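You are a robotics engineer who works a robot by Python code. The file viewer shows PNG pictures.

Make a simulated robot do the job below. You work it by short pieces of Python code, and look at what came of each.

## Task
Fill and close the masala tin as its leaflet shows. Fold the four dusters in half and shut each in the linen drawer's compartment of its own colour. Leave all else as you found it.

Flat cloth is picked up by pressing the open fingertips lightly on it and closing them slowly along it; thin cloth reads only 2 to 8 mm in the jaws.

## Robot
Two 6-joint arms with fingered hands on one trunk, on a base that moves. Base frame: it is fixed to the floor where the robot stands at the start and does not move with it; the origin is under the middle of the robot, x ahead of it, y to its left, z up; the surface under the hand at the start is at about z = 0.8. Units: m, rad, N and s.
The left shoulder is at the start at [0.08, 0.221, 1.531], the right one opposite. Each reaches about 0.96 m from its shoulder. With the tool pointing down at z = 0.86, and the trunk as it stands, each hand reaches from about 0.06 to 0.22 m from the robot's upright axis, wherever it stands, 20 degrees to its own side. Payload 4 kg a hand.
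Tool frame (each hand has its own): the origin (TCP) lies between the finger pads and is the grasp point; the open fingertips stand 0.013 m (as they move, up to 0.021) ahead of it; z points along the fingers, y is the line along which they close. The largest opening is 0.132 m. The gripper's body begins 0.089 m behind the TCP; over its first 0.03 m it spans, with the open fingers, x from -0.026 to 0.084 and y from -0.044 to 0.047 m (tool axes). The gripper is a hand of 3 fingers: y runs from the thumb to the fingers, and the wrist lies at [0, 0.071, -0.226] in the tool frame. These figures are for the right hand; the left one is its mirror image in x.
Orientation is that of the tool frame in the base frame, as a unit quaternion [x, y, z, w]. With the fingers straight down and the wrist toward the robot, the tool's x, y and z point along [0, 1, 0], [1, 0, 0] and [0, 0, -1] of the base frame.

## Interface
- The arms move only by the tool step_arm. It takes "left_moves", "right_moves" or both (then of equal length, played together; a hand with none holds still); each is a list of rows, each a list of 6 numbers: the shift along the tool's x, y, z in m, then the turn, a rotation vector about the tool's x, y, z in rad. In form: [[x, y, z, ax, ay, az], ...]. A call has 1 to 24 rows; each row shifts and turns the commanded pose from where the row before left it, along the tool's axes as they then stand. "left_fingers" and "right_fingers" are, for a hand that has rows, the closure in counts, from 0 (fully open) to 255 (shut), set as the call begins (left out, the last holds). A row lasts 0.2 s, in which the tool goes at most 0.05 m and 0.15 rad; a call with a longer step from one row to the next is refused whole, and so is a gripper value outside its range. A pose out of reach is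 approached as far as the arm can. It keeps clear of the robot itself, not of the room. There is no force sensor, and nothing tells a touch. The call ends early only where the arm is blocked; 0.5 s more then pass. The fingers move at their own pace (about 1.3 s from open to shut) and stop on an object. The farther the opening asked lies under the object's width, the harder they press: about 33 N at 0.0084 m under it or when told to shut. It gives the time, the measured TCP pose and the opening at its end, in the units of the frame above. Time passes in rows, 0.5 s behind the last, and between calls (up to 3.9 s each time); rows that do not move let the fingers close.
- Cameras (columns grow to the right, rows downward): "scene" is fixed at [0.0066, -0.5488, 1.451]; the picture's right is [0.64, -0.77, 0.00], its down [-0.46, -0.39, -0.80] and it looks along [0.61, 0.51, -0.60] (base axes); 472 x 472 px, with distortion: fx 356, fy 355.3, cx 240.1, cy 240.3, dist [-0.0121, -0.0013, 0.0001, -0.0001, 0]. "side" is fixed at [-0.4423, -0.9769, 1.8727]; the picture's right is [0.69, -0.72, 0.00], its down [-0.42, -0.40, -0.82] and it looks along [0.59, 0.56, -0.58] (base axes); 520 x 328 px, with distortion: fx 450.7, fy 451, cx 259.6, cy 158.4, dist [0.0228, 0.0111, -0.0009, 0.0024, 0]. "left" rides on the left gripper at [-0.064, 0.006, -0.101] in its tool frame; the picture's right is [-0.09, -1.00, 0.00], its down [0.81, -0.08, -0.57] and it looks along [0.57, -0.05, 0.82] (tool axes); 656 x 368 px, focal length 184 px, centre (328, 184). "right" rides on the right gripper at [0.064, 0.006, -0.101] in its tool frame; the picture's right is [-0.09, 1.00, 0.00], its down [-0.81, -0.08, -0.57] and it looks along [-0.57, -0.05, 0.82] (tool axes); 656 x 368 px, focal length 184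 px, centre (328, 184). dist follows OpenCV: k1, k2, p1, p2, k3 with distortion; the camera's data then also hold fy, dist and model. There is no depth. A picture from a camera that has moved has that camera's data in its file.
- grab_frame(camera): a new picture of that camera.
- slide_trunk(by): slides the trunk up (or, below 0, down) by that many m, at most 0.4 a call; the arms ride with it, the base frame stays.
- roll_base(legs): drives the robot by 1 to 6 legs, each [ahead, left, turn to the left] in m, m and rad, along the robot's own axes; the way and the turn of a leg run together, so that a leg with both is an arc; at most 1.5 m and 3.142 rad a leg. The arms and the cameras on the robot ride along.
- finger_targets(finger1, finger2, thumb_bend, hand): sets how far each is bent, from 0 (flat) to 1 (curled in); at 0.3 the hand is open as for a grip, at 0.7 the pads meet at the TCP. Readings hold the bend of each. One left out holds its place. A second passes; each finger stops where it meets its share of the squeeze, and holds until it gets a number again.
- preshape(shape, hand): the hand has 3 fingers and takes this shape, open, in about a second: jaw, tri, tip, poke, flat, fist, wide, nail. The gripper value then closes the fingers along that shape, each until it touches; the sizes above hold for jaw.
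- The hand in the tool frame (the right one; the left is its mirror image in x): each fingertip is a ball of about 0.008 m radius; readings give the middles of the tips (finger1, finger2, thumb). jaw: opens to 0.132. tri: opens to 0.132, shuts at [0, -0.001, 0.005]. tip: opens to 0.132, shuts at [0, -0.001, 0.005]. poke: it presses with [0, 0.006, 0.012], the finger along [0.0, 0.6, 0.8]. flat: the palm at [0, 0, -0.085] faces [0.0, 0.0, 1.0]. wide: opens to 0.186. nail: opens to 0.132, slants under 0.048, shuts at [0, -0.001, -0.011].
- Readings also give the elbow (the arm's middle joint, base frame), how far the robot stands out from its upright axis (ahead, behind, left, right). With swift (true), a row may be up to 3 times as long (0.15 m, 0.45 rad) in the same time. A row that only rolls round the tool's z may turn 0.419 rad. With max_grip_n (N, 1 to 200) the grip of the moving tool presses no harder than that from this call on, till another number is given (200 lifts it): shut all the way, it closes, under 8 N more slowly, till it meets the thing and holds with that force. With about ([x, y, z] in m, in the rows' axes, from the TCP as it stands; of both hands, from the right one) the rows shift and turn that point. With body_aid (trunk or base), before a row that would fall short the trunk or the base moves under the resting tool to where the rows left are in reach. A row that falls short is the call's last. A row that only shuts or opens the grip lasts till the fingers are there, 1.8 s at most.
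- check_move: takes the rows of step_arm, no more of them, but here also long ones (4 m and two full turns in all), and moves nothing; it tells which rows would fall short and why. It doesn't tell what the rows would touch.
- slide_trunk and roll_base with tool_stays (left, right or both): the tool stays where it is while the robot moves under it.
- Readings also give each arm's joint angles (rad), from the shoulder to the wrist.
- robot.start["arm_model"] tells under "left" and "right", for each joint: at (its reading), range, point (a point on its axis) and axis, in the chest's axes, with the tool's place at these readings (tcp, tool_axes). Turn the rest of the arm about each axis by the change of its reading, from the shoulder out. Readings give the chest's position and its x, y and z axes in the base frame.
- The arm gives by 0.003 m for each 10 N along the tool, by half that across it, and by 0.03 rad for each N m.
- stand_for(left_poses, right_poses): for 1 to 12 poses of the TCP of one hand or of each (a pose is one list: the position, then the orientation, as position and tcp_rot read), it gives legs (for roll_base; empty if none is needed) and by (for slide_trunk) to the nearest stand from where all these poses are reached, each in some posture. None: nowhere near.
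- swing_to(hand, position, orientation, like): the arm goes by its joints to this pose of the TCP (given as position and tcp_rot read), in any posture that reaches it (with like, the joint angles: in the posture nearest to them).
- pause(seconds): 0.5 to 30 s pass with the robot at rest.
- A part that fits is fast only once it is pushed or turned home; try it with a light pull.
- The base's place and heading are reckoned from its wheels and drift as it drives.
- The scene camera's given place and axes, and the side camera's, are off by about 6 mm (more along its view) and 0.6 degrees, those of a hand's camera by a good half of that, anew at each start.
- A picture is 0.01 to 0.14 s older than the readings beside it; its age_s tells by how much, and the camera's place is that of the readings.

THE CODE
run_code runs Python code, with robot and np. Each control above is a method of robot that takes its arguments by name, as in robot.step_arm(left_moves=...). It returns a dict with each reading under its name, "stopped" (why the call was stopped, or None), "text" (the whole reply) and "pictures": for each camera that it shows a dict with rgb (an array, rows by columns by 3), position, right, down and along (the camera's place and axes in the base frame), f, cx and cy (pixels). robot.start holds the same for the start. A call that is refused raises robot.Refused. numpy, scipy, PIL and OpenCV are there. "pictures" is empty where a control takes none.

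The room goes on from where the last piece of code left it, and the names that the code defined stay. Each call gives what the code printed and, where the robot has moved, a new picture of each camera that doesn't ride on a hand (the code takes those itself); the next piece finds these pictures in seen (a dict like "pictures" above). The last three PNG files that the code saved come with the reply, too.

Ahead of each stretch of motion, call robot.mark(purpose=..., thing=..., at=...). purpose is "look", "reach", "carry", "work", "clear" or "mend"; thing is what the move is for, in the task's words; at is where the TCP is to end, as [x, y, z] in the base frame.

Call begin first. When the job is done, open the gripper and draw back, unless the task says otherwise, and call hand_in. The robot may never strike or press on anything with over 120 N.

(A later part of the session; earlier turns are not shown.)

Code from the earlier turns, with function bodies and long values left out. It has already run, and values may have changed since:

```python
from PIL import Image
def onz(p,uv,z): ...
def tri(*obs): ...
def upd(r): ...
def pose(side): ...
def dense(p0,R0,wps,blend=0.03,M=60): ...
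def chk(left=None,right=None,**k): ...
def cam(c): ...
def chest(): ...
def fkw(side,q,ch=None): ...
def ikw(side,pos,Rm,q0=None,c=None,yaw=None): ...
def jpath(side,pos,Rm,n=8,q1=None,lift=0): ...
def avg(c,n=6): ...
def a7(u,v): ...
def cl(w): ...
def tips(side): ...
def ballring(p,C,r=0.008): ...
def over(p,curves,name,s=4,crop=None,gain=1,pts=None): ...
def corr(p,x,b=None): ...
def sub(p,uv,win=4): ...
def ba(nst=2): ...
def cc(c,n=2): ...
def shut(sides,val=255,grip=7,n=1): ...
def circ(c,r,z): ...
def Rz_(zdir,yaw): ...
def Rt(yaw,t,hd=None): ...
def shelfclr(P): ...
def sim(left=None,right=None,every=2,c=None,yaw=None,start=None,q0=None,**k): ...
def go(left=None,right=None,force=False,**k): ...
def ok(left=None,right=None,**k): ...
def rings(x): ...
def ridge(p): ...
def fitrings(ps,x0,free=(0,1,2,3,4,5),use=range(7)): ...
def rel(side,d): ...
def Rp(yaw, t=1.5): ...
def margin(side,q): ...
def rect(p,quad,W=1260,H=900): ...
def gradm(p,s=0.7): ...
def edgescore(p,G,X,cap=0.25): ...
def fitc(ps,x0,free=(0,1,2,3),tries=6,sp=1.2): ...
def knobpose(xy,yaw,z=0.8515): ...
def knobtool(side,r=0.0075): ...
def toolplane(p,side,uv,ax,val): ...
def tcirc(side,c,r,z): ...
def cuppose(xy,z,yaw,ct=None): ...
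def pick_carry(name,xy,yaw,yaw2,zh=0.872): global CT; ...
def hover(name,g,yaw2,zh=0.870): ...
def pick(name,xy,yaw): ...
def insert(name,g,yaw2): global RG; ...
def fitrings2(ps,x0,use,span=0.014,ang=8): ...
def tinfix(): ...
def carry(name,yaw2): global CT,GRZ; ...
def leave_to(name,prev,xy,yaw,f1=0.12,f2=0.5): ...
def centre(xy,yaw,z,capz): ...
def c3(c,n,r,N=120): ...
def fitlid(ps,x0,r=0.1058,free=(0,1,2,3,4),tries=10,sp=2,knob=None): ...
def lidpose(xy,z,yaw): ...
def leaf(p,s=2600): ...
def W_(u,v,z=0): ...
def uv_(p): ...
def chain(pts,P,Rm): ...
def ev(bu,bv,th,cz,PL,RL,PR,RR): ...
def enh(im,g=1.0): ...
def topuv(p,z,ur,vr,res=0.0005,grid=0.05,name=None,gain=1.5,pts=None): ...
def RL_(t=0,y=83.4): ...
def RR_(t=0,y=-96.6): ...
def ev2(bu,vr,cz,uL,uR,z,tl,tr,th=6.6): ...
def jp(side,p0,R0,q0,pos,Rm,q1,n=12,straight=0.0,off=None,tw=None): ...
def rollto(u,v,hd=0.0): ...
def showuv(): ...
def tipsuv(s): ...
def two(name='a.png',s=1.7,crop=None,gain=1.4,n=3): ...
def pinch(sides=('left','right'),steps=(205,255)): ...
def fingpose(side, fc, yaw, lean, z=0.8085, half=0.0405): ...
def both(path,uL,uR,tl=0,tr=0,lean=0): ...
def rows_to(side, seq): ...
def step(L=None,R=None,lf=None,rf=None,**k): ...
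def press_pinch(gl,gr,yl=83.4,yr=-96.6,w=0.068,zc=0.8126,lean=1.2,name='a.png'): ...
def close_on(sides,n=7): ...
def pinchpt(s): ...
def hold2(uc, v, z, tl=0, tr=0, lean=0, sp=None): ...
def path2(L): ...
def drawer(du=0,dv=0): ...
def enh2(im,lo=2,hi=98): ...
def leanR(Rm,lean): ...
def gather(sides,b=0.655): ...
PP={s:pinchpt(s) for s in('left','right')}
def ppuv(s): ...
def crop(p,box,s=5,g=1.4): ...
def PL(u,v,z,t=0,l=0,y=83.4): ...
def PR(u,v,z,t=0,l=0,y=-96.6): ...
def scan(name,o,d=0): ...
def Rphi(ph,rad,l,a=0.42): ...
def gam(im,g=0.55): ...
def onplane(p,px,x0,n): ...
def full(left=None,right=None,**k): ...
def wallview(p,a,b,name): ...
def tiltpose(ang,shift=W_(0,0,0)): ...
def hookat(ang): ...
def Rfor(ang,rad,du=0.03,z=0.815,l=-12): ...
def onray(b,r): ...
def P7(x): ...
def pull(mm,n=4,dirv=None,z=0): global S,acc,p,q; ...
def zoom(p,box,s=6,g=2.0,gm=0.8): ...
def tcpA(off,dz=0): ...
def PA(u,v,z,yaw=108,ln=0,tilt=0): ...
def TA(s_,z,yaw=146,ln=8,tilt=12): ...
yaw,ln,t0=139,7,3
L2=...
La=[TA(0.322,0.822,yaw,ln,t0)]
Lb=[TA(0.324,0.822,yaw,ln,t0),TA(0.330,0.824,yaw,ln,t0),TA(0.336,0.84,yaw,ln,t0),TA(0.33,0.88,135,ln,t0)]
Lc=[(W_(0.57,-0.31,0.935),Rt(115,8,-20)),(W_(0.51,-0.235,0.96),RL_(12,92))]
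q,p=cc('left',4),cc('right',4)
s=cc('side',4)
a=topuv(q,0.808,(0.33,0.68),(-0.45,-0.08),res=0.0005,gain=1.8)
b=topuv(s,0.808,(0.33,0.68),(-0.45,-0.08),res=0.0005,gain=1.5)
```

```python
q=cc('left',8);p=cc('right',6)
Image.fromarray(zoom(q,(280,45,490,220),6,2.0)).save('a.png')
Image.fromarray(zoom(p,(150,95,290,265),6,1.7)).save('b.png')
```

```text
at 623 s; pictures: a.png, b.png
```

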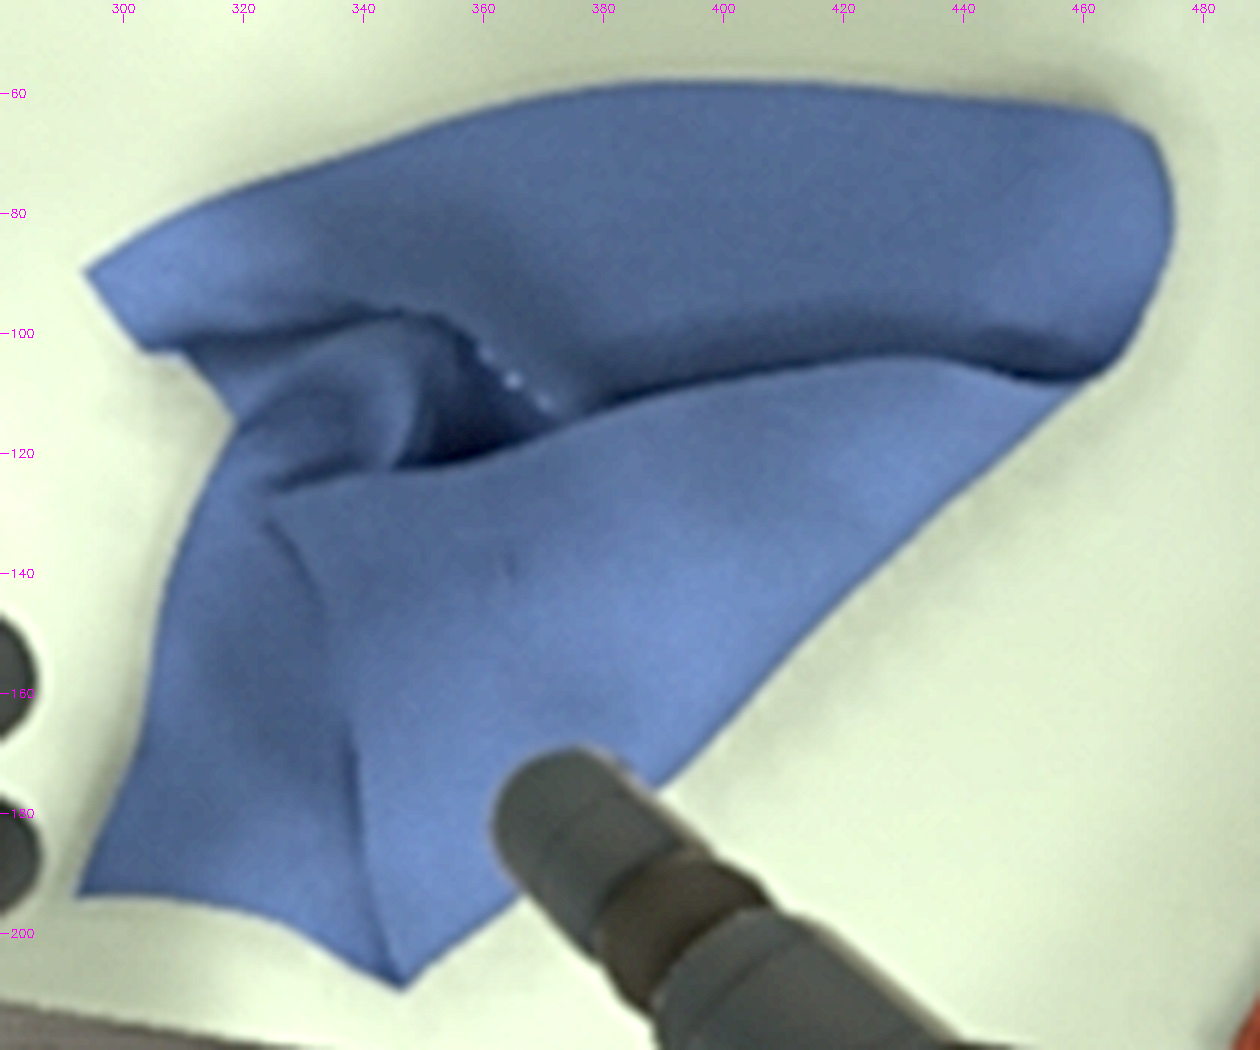

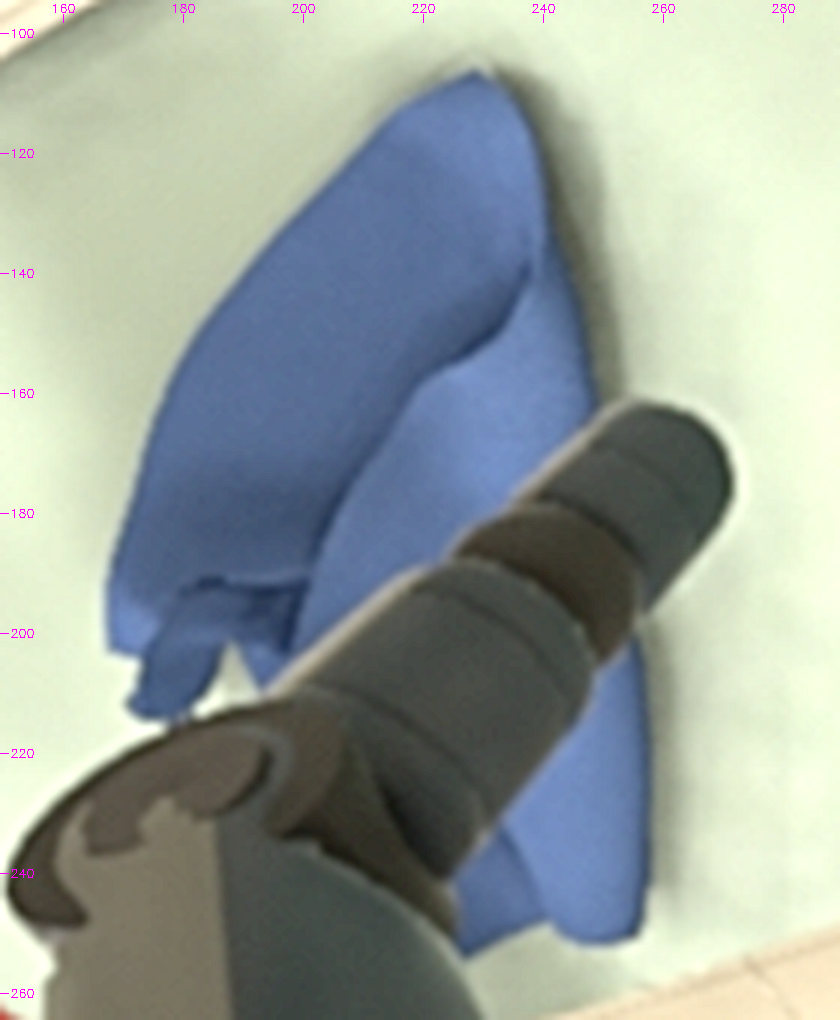

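```python
for k,(a,b) in {'T':((292.5,193.5),(227,254)),'Bf?':((293.5,89.5),(168,202)),'Bf2':((303,102.5),(171,212)),'fold':((346,209.5),(250,251))}.items():
    X,e=tri((q,np.array(a,float)),(p,np.array(b,float)));print(k,uv_(X),e)
def match(q,cq,p,cp,n=200):
    cp=np.array(cp,float);t=np.linspace(0,len(cp)-1,n);C=np.c_[np.interp(t,range(len(cp)),cp[:,0]),np.interp(t,range(len(cp)),cp[:,1])]
    for a in cq:
        best=min((np.abs(np.array(tri((q,np.array(a,float)),(p,c))[1])).sum(),i) for i,c in enumerate(C))
        X,e=tri((q,np.array(a,float)),(p,C[best[1]]));print(a,C[best[1]].round(),uv_(X),round(best[0],1))
match(q,[(345,122),(360,120),(380,112),(400,107),(430,104),(455,108)],p,[(197,205),(199,192),(203,180),(212,166),(220,157),(232,152),(238,138)])
for a in [(292.5,193.5),(305,193.5),(325,197),(303,170),(307,145),(325,127),(333,145),(339,175)]: print(a,uv_(onz(q,np.array(a,float),0.803)))
```

```text
T [ 0.4153 -0.2118  0.8008] [array([ 0.1, -0.7]), array([0.2, 0.5])]
Bf? [ 0.5636 -0.1886  0.7969] [array([ 0. , -0.1]), array([0., 0.])]
Bf2 [ 0.5495 -0.2053  0.8179] [array([-0.1,  1.4]), array([-0.8, -0.7])]
fold [ 0.4221 -0.2963  0.8301] [array([ 0.1, -1.6]), array([0.4, 1.2])]
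(345, 122) [197. 204.] [ 0.5409 -0.263   0.817 ] 0.0
(360, 120) [198. 200.] [ 0.5482 -0.2798  0.8251] 0.0
(380, 112) [200. 188.] [ 0.5631 -0.3013  0.8264] 0.0
(400, 107) [205. 177.] [ 0.5743 -0.3234  0.8278] 0.1
(430, 104) [217. 160.] [ 0.5865 -0.3588  0.8282] 0.0
(455, 108) [217. 160.] [ 0.5866 -0.3776  0.8495] 0.0
(292.5, 193.5) [ 0.4152 -0.212   0.803 ]
(305, 193.5) [ 0.4194 -0.2316  0.803 ]
(325, 197) [ 0.42   -0.2647  0.803 ]
(303, 170) [ 0.4581 -0.2212  0.803 ]
(307, 145) [ 0.497  -0.2198  0.803 ]
(325, 127) [ 0.5273 -0.2395  0.803 ]
(333, 145) [ 0.5055 -0.2566  0.803 ]
(339, 175) [ 0.4622 -0.2772  0.803 ]
at 623 s; pictures: none, as the robot has not moved
```

```python
Tc=np.array([0.4152,-0.212]);hdT=np.radians(132);dT=np.array([np.cos(hdT),np.sin(hdT)])
g=Tc-dT*(0.011+0.029);print(g)
RT=Rp(125.4,0.7)
L=[(W_(*g,0.85),RT),(W_(*g,0.826),RT),(W_(*g,0.8131),RT)]
print(ok(L,None))
robot.mark(purpose='reach',thing='blue duster (corner)',at=[float(x) for x in L[-1][0]])
go(L[:2],None,lf=cl(0.042),v=0.03)
q=cc('left',2);print(tipsuv('left').round(4),uv_(onz(q,np.array([[328,184.]]),0.803)))
Image.fromarray(zoom(q,(200,60,460,260),4,1.8)).save('a.png')
```

```text
[ 0.442  -0.2417]
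every row is in reach
left 7 rows; at [ 0.4125 -0.2916  0.8259] err mm [ 1.2 -0.7 -0.1] deg 0.5 w 0.0419
[[ 0.4334 -0.2128  0.8213]
 [ 0.4149 -0.2289  0.8217]
 [ 0.4635 -0.2641  0.8215]] [ 0.4311 -0.2583  0.803 ]
at 625 s; pictures: scene, side, a.png
```

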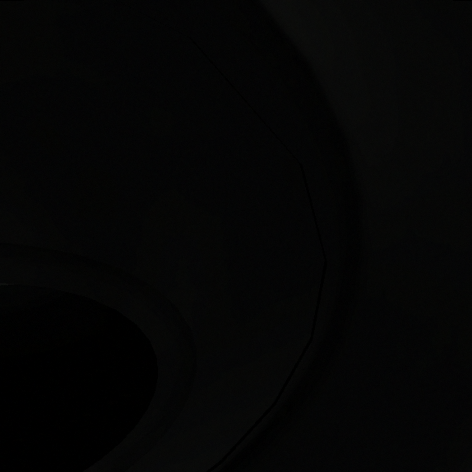

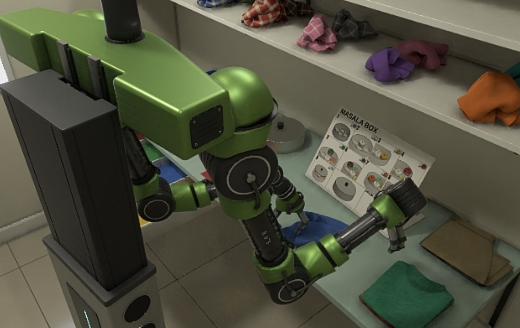

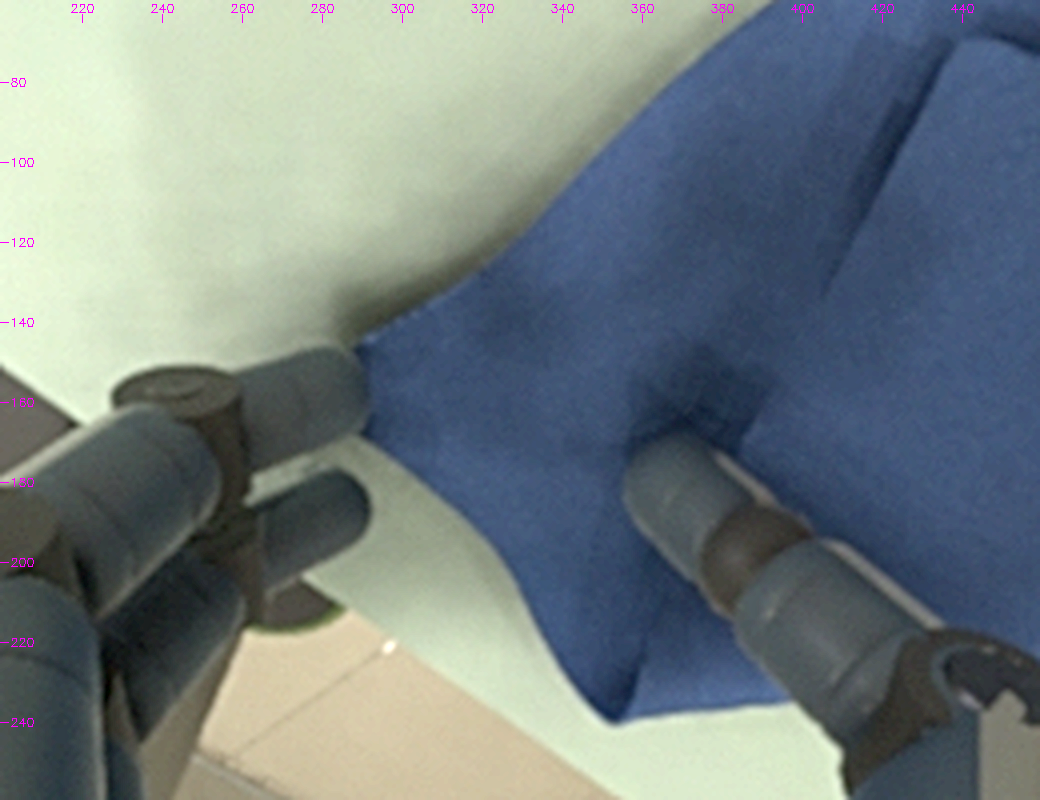

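```python
go([(W_(*(g-0.001*dT),0.8133),RT)],None,v=0.012,n=2)
print(tipsuv('left').round(4))
gather(['left']);close_on(['left'],n=5)
q=cc('left',2)
Image.fromarray(zoom(q,(200,60,460,260),4,1.8)).save('a.png')
```

```text
left 2 rows; at [ 0.4104 -0.292   0.8152] err mm [-1.4 -0.3  1.9] deg 0.3 w 0.0419
[[ 0.4316 -0.2133  0.8104]
 [ 0.413  -0.2293  0.8107]
 [ 0.4614 -0.265   0.8111]]
left t 627.0 [0.65, 0.65, 0.65] z 0.815 [[-0.0118, 0.0156, 0.0049], [0.0121, 0.0163, 0.0057], [-0.0001, -0.0165, 0.0042]]
left t 628.6 w 0.0 z 0.8157 [[-0.0118, 0.0038, 0.0052], [0.0119, 0.0059, 0.006], [0.0001, -0.0103, 0.0059]]
at 629 s; pictures: scene, side, a.png
```

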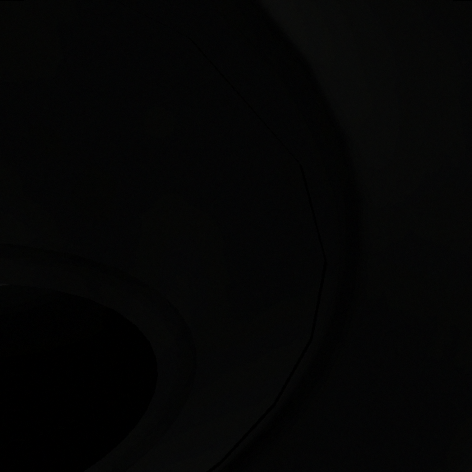

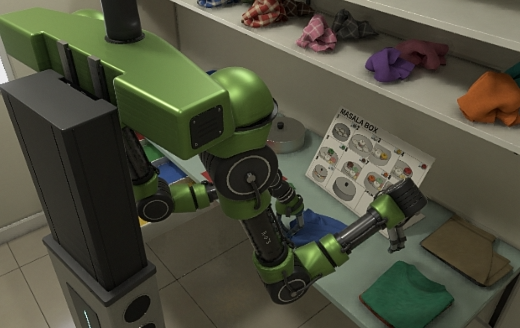

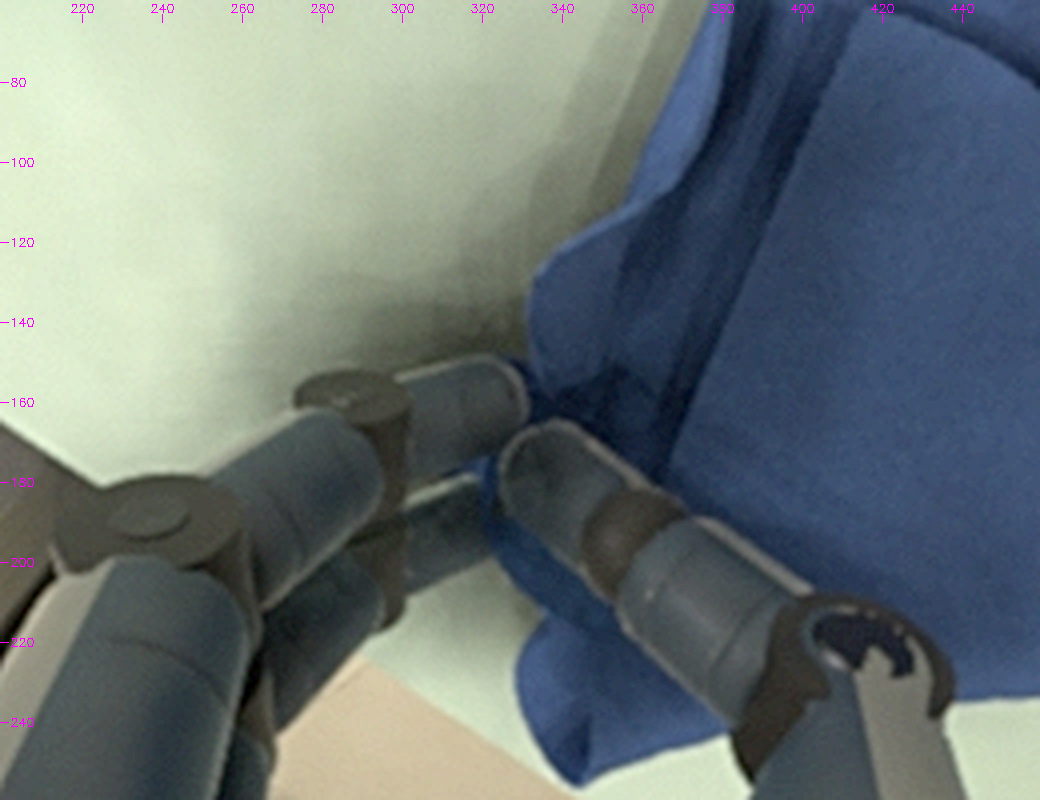

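```python
PP['left']=pinchpt('left')
L=[PA(0.445,-0.245,0.86,123,-2,2),PA(0.475,-0.255,0.95,108,-6,8),PA(0.51,-0.25,1.05,88,-8,15),PA(0.535,-0.225,1.13,70,-8,22)]
print(ok(L,None));sim(L,[pose('right')],every=20)
robot.mark(purpose='work',thing='blue duster (spread it)',at=[float(x) for x in L[-1][0]])
go(L,None,v=0.028)
upd(robot.pause(seconds=1.0))
q,p=two(n=1,gain=1.5)
s=cc('side',1)
Image.fromarray(zoom(s,(240,100,420,290),5,1.4)).save('b.png')
```

```text
left hand would fall short: row 11 (row 11: joint 5 at its end (1 is at the shoulder); short by 0.005 m and 0.017 rad; the last pose is in reach with the trunk moved by 0
l 0 [ 0.41  -0.292  0.816] q [-0.51  0.1   1.6   0.35 -1.09  2.59] e 0.000 wr [ 0.37 -0.24  1.04] el [ 0.06 -0.08  1.04] shelf 0.349
l 11 [ 0.504 -0.283  1.136] q [-0.45  0.55  1.92  0.51 -2.01  1.86] e 0.004 wr [ 0.43 -0.24  1.35] el [ 0.21 -0.14  1.11] shelf 0.156
r 0 [ 0.485 -0.59   0.959] q [ 0.43  0.19  1.88  0.76 -1.74  1.88] e 0.000 wr [ 0.41 -0.65  1.18] el [ 0.12 -0.53  1.05] shelf 0.190
r 11 [ 0.485 -0.59   0.959] q [ 0.43  0.19  1.88  0.76 -1.74  1.88] e 0.000 wr [ 0.41 -0.65  1.18] el [ 0.12 -0.53  1.05] shelf 0.190
arm-arm [0.33 0.32 0.31 0.29 0.28 0.27 0.28 0.28 0.3  0.31 0.33 0.34]
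Traceback (most recent call last):
  File "code244", line 5, in <module>
    go(L,None,v=0.028)
    ~~^^^^^^^^^^^^^^^^
  File "code29", line 9, in go
    if 'every row is in reach' not in t and not force: raise RuntimeError(t)
                                                       ^^^^^^^^^^^^^^^^^^^^^
RuntimeError: left hand would fall short: row 14 (row 14: joint 5 at its end (1 is at the shoulder); short by 0.006 m and 0.017 rad; the last pose is in reach with the trunk moved by 0.05 m; with body_aid the robot looks for a place from which the rows are in reach)
left fingertips at the last pose, as now bent (base frame): [[0.518, -0.28, 1.135], [0.497, -0.273, 1.126], [0.503, -0.289, 1.129]]
at 629 s; pictures: scene, side
```

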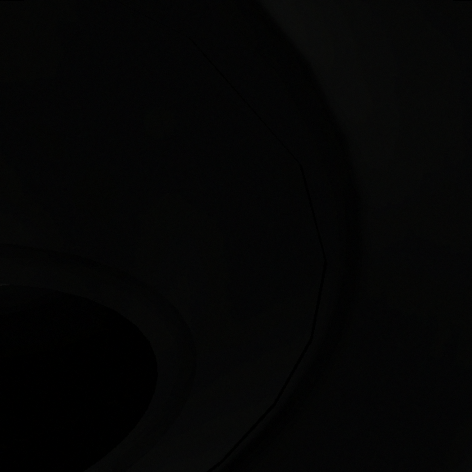

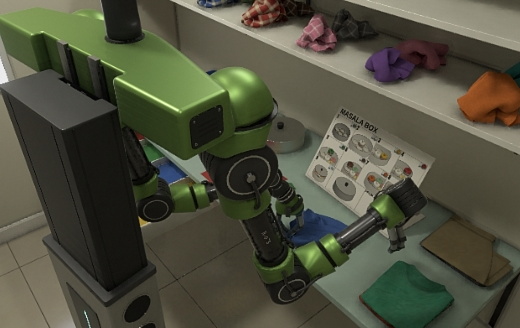

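```python
L=[PA(0.445,-0.245,0.86,123,-2,2),PA(0.475,-0.255,0.95,108,-5,8),PA(0.51,-0.25,1.05,90,-5,16),PA(0.535,-0.225,1.13,75,-4,26)]
t=ok(L,None);print(t)
go(L,None,v=0.028)
upd(robot.pause(seconds=1.0))
q,p=two(n=1,gain=1.5)
s=cc('side',1)
Image.fromarray(zoom(s,(240,100,420,290),5,1.4)).save('b.png')
```

```text
every row is in reach
left 14 rows; at [ 0.5034 -0.2807  1.1345] err mm [-0.2  1.8 -0.9] deg 0.2 w 0.0
at 636 s; pictures: scene, side, a.png, b.png
```

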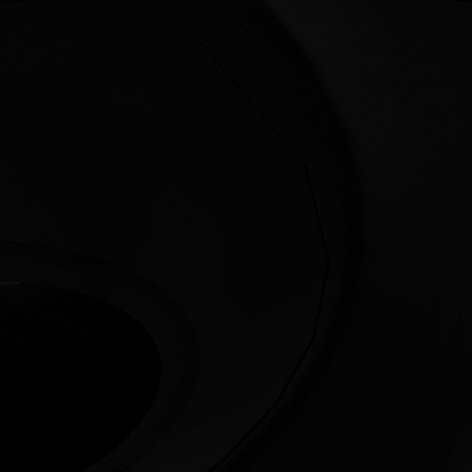

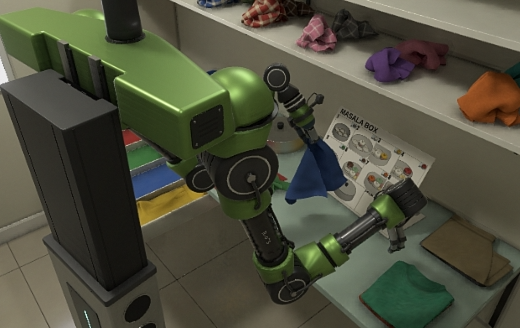

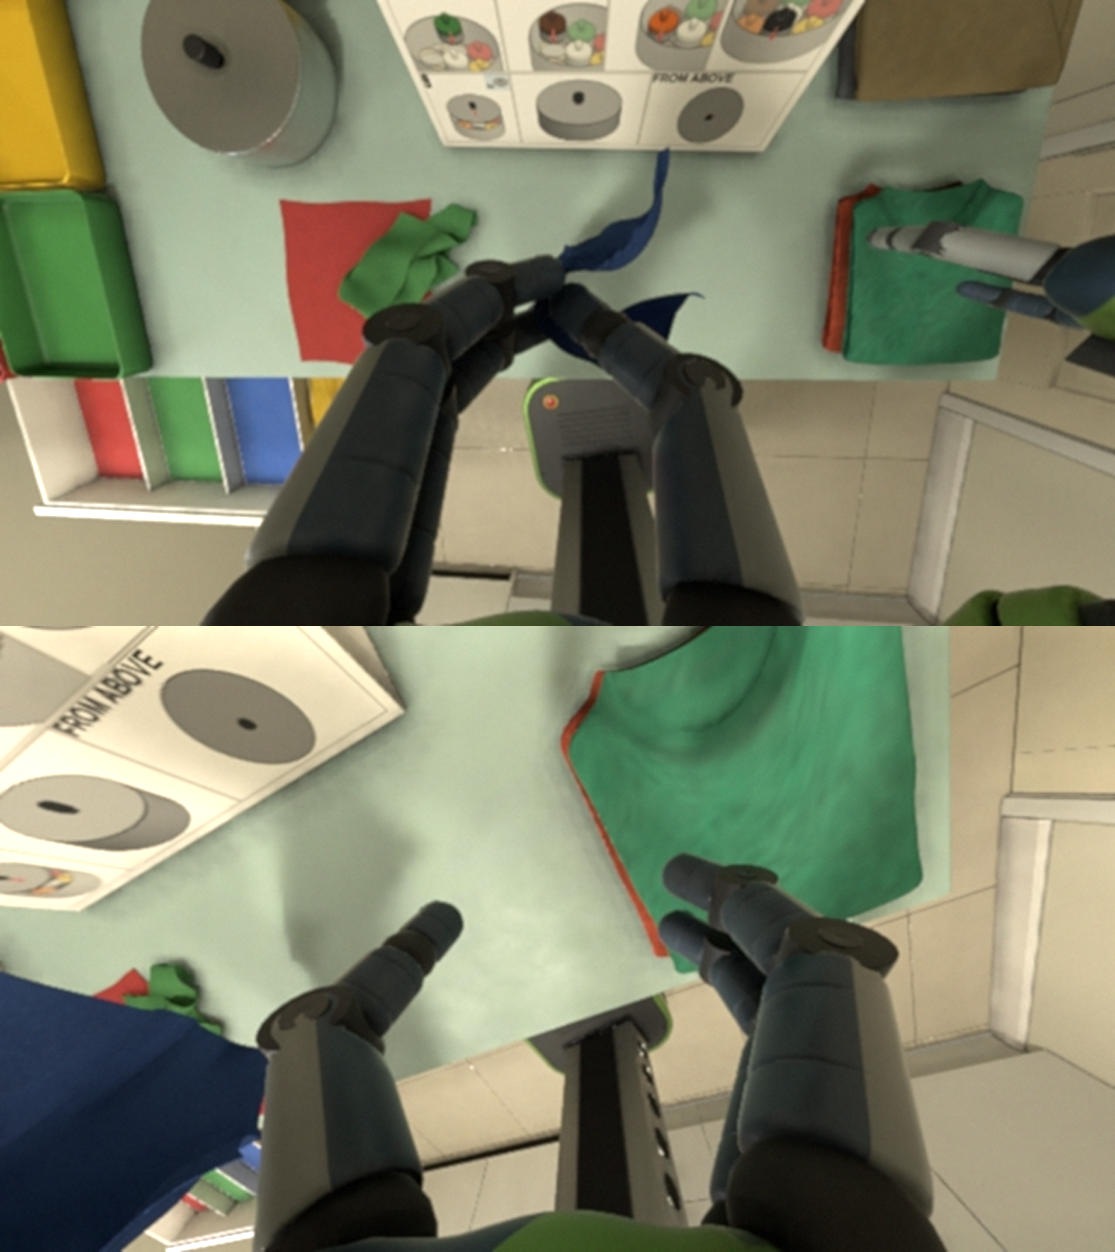

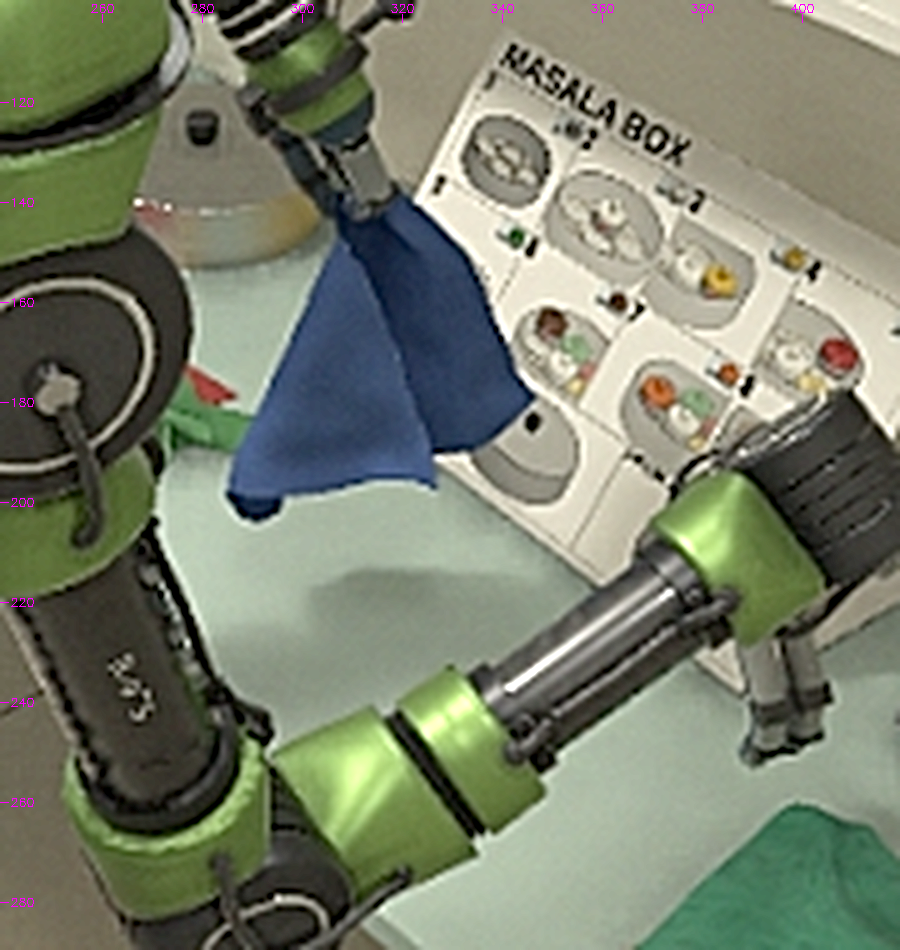

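```python
Q=[];S=[]
for i in range(4):
    Q.append(cc('left',1));S.append(cc('side',1))
Image.fromarray(np.vstack([np.hstack([zoom(x,(310,70,430,220),3,1.7) for x in Q]),np.hstack([zoom(x,(260,100,380,250),3,1.4) for x in S])])).save('a.png')
q,s=Q[-1],S[-1]
Image.fromarray(np.hstack([zoom(q,(310,70,430,220),6,1.7),zoom(s,(260,100,380,250),6,1.4)])).save('b.png')
print(ppuv('left'))
```

```text
[ 0.5339 -0.2225  1.1299]
at 636 s; pictures: a.png, b.png
```

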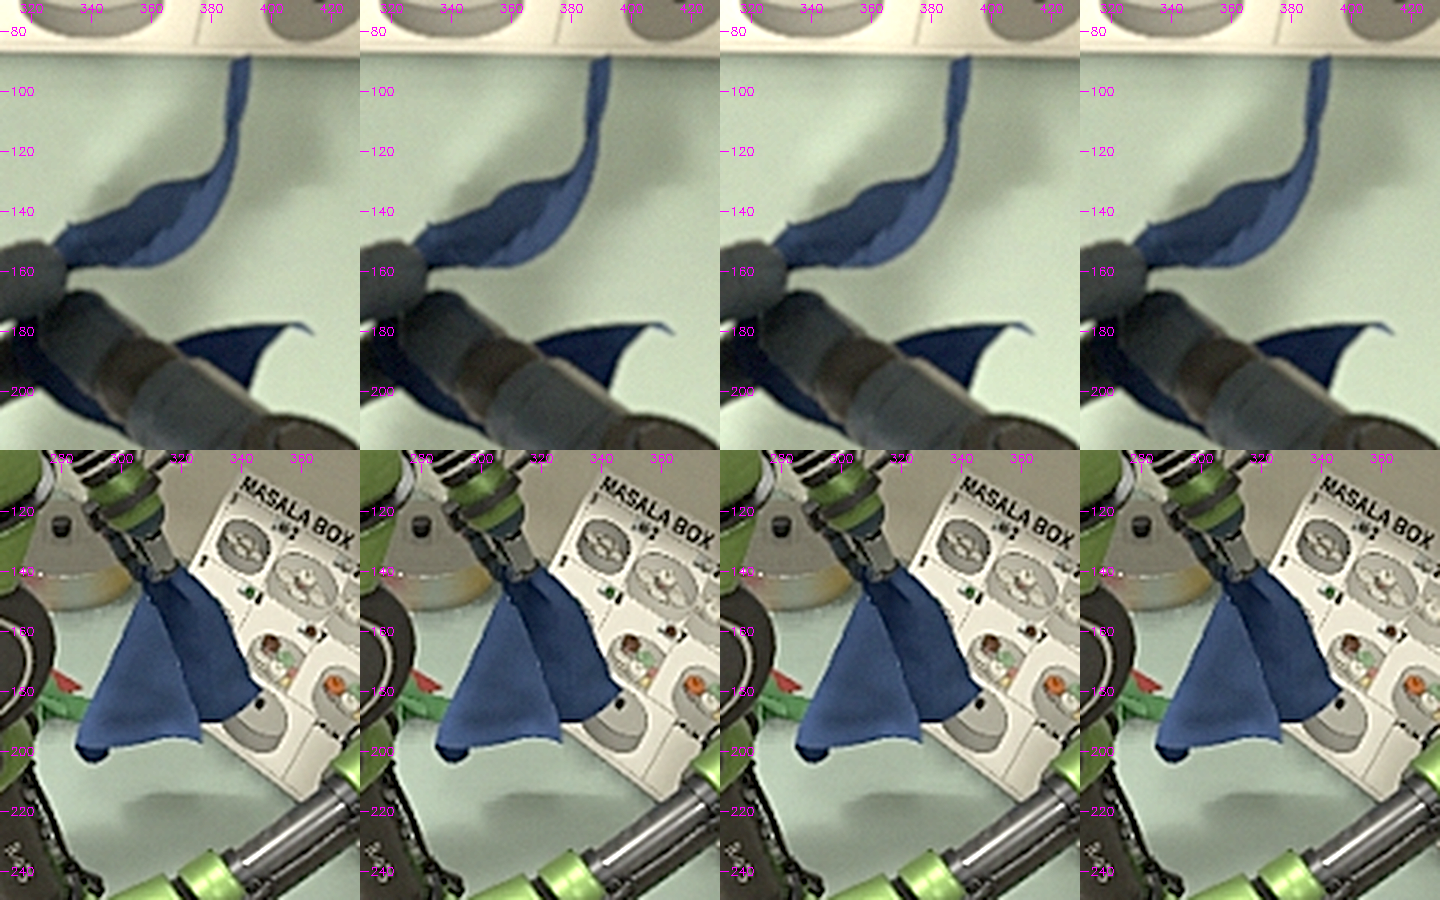

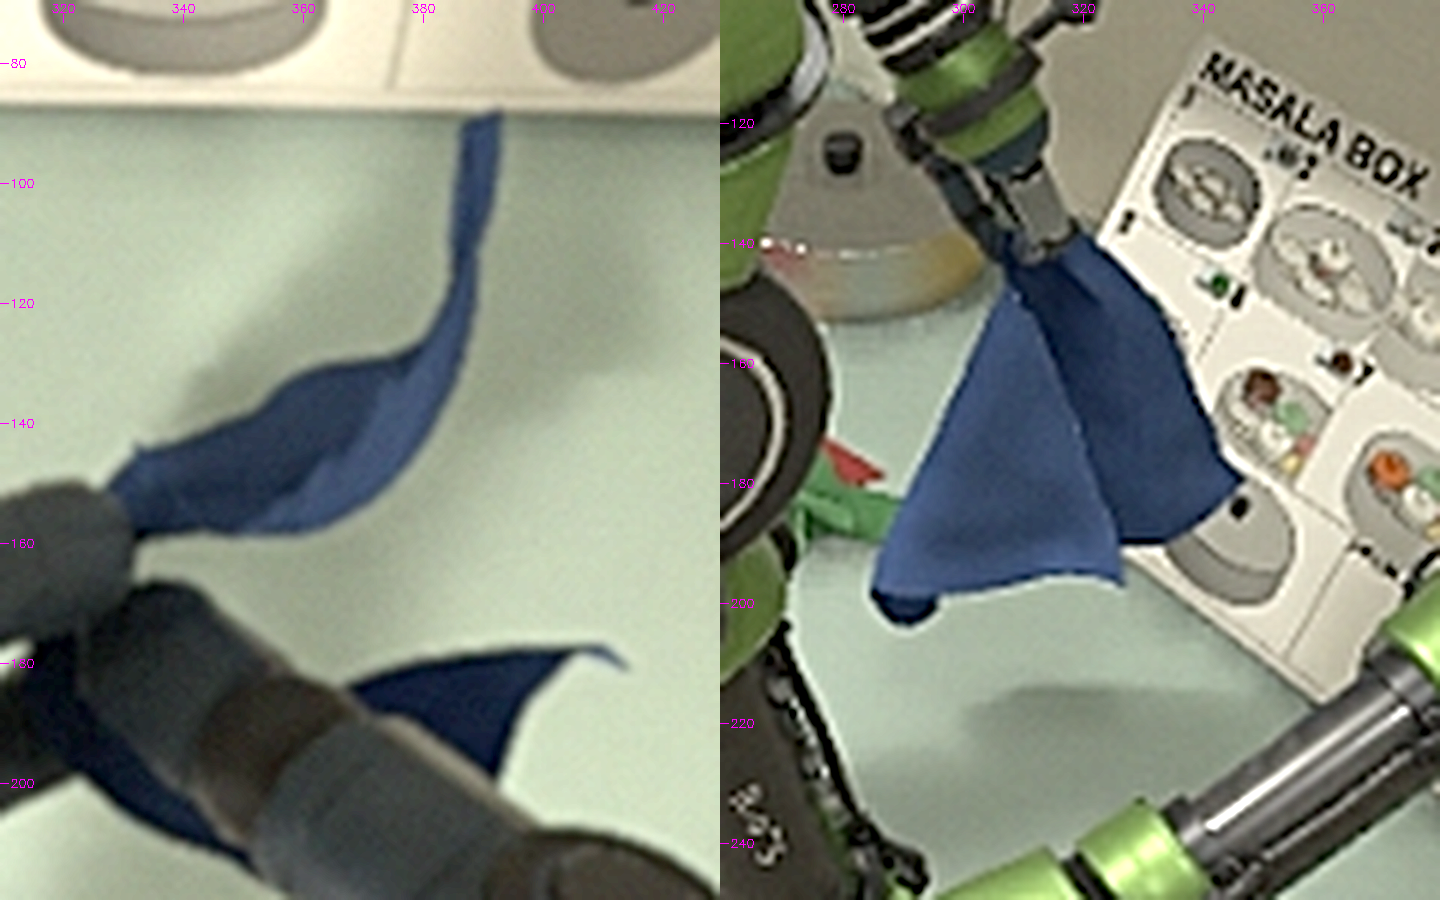

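```python
Xn,e=tri((q,np.array([414,180.5])),(s,np.array([326.5,197])));print('near',uv_(Xn),e)
Xf,e=tri((q,np.array([392.5,88])),(s,np.array([346,179.5])));print('far',uv_(Xf),e)
pp=pose('left')[0]+pose('left')[1]@PP['left'];print(np.linalg.norm(Xn-pp),np.linalg.norm(Xf-pp))
for zz in(0.82,0.85,0.88,0.91,0.94):print(zz,uv_(onz(s,np.array([290,203.]),zz)),uv_(onz(s,np.array([285,198.]),zz)))
match(q,[(405,178),(390,179),(370,184)],s,[(310,147),(316,162),(321,175),(324,186),(326.5,197)])
match(q,[(400,186),(394,194)],s,[(326.5,197),(318,195),(305,197),(292,199),(285,198)])
match(q,[(391,110),(386,130),(375,150),(355,158)],s,[(320,139),(328,147),(335,155),(340,168),(346,179.5)])
p=cc('right',3)
Image.fromarray(zoom(p,(0,170,260,368),5,2.6)).save('a.png')
```

```text
near [ 0.5098 -0.3331  0.977 ] [array([-0.7,  0.6]), array([ 0.4, -0. ])]
far [ 0.6399 -0.3005  0.9618] [array([-1.2,  1.7]), array([ 0.8, -0.3])]
0.18896078734276878 0.21202996605113367
0.82 [ 0.5314 -0.1526  0.82  ] [ 0.5361 -0.1211  0.82  ]
0.85 [ 0.5069 -0.1773  0.85  ] [ 0.5115 -0.1467  0.85  ]
0.88 [ 0.4824 -0.202   0.88  ] [ 0.4868 -0.1723  0.88  ]
0.91 [ 0.4579 -0.2267  0.91  ] [ 0.4622 -0.1979  0.91  ]
0.94 [ 0.4334 -0.2514  0.94  ] [ 0.4376 -0.2235  0.94  ]
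(405, 178) [325. 190.] [ 0.5163 -0.3165  0.9919] 0.0
(390, 179) [320. 172.] [ 0.5213 -0.2851  1.0394] 0.0
(370, 184) [314. 158.] [ 0.5215 -0.258   1.0765] 0.0
(400, 186) [321. 196.] [ 0.5023 -0.3156  0.9746] 0.0
(394, 194) [316. 195.] [ 0.4906 -0.3068  0.977 ] 0.0
(391, 110) [333. 153.] [ 0.5876 -0.275   1.0752] 0.1
(386, 130) [327. 146.] [ 0.567  -0.265   1.1047] 0.0
(375, 150) [322. 141.] [ 0.5519 -0.254   1.1253] 0.0
(355, 158) [320. 139.] [ 0.5494 -0.2437  1.1278] 9.3
at 636 s; pictures: a.png
```

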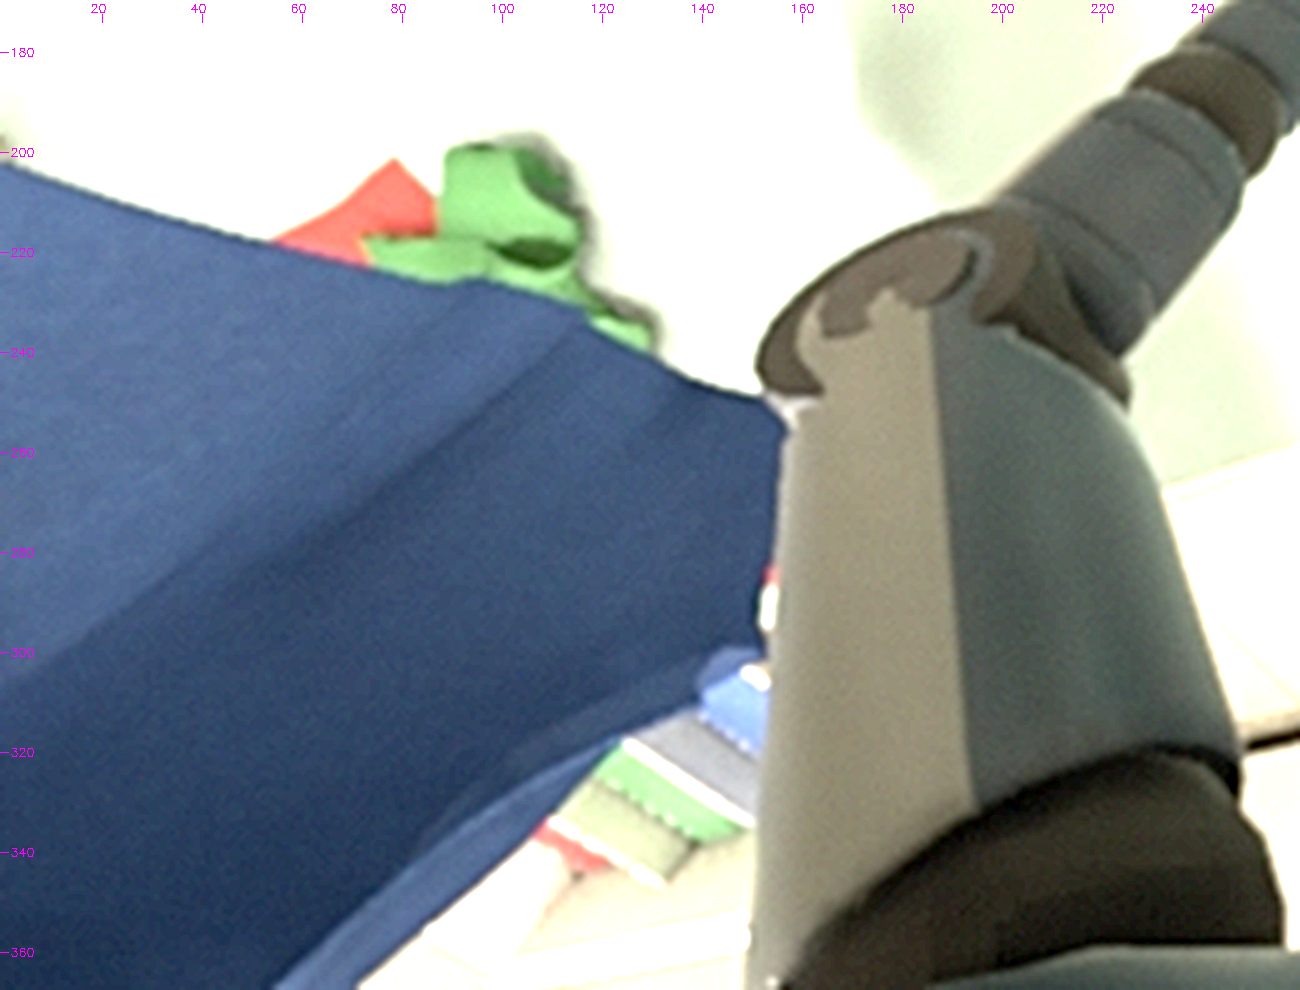

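```python
pl,Rl=pose('left');sh=np.array([-0.11,0.0,-0.012])
dW=W_(*sh)
Lp=[(pl+dW*0.5,Rl),(pl+dW,Rl),(pl+dW,Rl)]
cf=uv_(Xf)+sh;print(cf)
Rr=[(W_(0.575,-0.45,0.958),RR_(7,-108)),(W_(0.588,-0.36,0.958),RR_(4,-100)),(W_(0.578,cf[1]+0.003,0.958),RR_(2,-98))]
print(full(Lp,Rr))
sim(Lp,Rr+[(W_(cf[0]-0.02,cf[1]+0.003,0.958),RR_(2,-98))],every=3)
```

```text
[ 0.5299 -0.3005  0.9498]
every row is in reach
left fingertips at the last pose, as now bent (base frame): [[0.408, -0.267, 1.122], [0.387, -0.261, 1.112], [0.394, -0.276, 1.117]]
right fingertips at the last pose, as now bent (base frame): [[0.546, -0.409, 0.952], [0.522, -0.405, 0.952], [0.547, -0.315, 0.953]]
l 0 [ 0.503 -0.281  1.134] q [-0.42  0.5   1.98  0.56 -1.93  1.89] e 0.000 wr [ 0.42 -0.22  1.34] el [ 0.2  -0.13  1.1 ] shelf 0.162
l 3 [ 0.472 -0.277  1.131] q [-0.44  0.44  2.09  0.55 -1.96  1.93] e 0.000 wr [ 0.39 -0.21  1.34] el [ 0.18 -0.12  1.08] shelf 0.192
l 6 [ 0.434 -0.273  1.127] q [-0.47  0.36  2.21  0.55 -1.99  1.96] e 0.000 wr [ 0.35 -0.21  1.34] el [ 0.15 -0.12  1.07] shelf 0.230
l 9 [ 0.399 -0.269  1.123] q [-0.5   0.29  2.31  0.53 -2.01  2.  ] e 0.000 wr [ 0.31 -0.2   1.33] el [ 0.13 -0.11  1.06] shelf 0.265
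l 10 [ 0.394 -0.268  1.122] q [-0.51  0.28  2.33  0.53 -2.01  2.  ] e 0.001 wr [ 0.31 -0.2   1.33] el [ 0.12 -0.11  1.06] shelf 0.270
r 0 [ 0.485 -0.59   0.96 ] q [ 0.43  0.19  1.89  0.76 -1.74  1.88] e 0.000 wr [ 0.41 -0.65  1.18] el [ 0.12 -0.53  1.05] shelf 0.190
r 3 [ 0.52  -0.51   0.958] q [ 0.23  0.28  1.77  0.71 -1.76  1.9 ] e 0.000 wr [ 0.47 -0.57  1.18] el [ 0.16 -0.52  1.06] shelf 0.152
r 6 [ 0.542 -0.407  0.958] q [ 0.02  0.38  1.63  0.68 -1.74  1.96] e 0.000 wr [ 0.52 -0.48  1.18] el [ 0.19 -0.48  1.07] shelf 0.131
r 9 [ 0.486 -0.356  0.958] q [-0.1   0.27  1.79  0.67 -1.75  2.07] e 0.000 wr [ 0.47 -0.42  1.18] el [ 0.15 -0.47  1.06] shelf 0.164
r 10 [ 0.472 -0.354  0.958] q [-0.11  0.23  1.84  0.67 -1.76  2.09] e 0.000 wr [ 0.45 -0.42  1.18] el [ 0.14 -0.47  1.05] shelf 0.174
arm-arm [0.35 0.33 0.31 0.29 0.27 0.25 0.22 0.2  0.19 0.19 0.18]
at 636 s; pictures: scene, side
```

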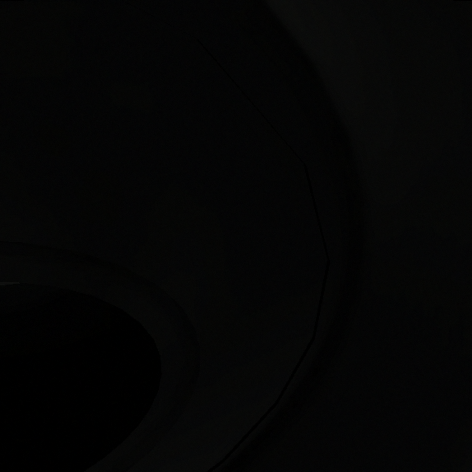

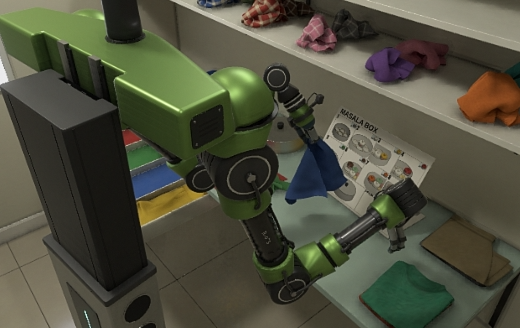

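```python
Lp=[PA(0.424,-0.2225,1.118,76,-1,26)]
Rr=[(W_(0.57,-0.47,0.958),RR_(8,-110)),(W_(0.585,-0.41,0.958),RR_(5,-103))]
print(ok(Lp,Rr))
robot.mark(purpose='reach',thing='blue duster (second corner)',at=[float(x) for x in W_(0.51,-0.297,0.958)])
go(Lp,Rr,rf=cl(0.06),v=0.018)
go(None,[(W_(0.587,-0.35,0.958),RR_(3,-100)),(W_(0.578,-0.300,0.958),RR_(2,-98))],v=0.02)
Q=[];P=[]
for i in range(3):
    Q.append(cc('left',1));P.append(cc('right',1))
q,p=Q[-1],P[-1];s=cc('side',1)
Image.fromarray(np.vstack([np.hstack([zoom(x,(300,60,450,230),3,1.7) for x in Q]),np.hstack([zoom(x,(250,130,400,300),3,1.7) for x in P])])).save('a.png')
Image.fromarray(np.vstack([over(q,[],None,1.7,None,1.5),over(p,[],None,1.7,None,1.5)])).save('b.png')
```

```text
every row is in reach
left 9 rows; at [ 0.3955 -0.2665  1.1214] err mm [ 1.8  0.4 -1.9] deg 0.1 w 0.0
right 9 rows; at [ 0.5332 -0.4728  0.958 ] err mm [-0.8  1.7  0. ] deg 0.2 w 0.06
right 7 rows; at [ 0.5401 -0.365   0.9581] err mm [ 0.4 -0.6  0.1] deg 0.1 w 0.06
at 641 s; pictures: scene, side, a.png, b.png
```

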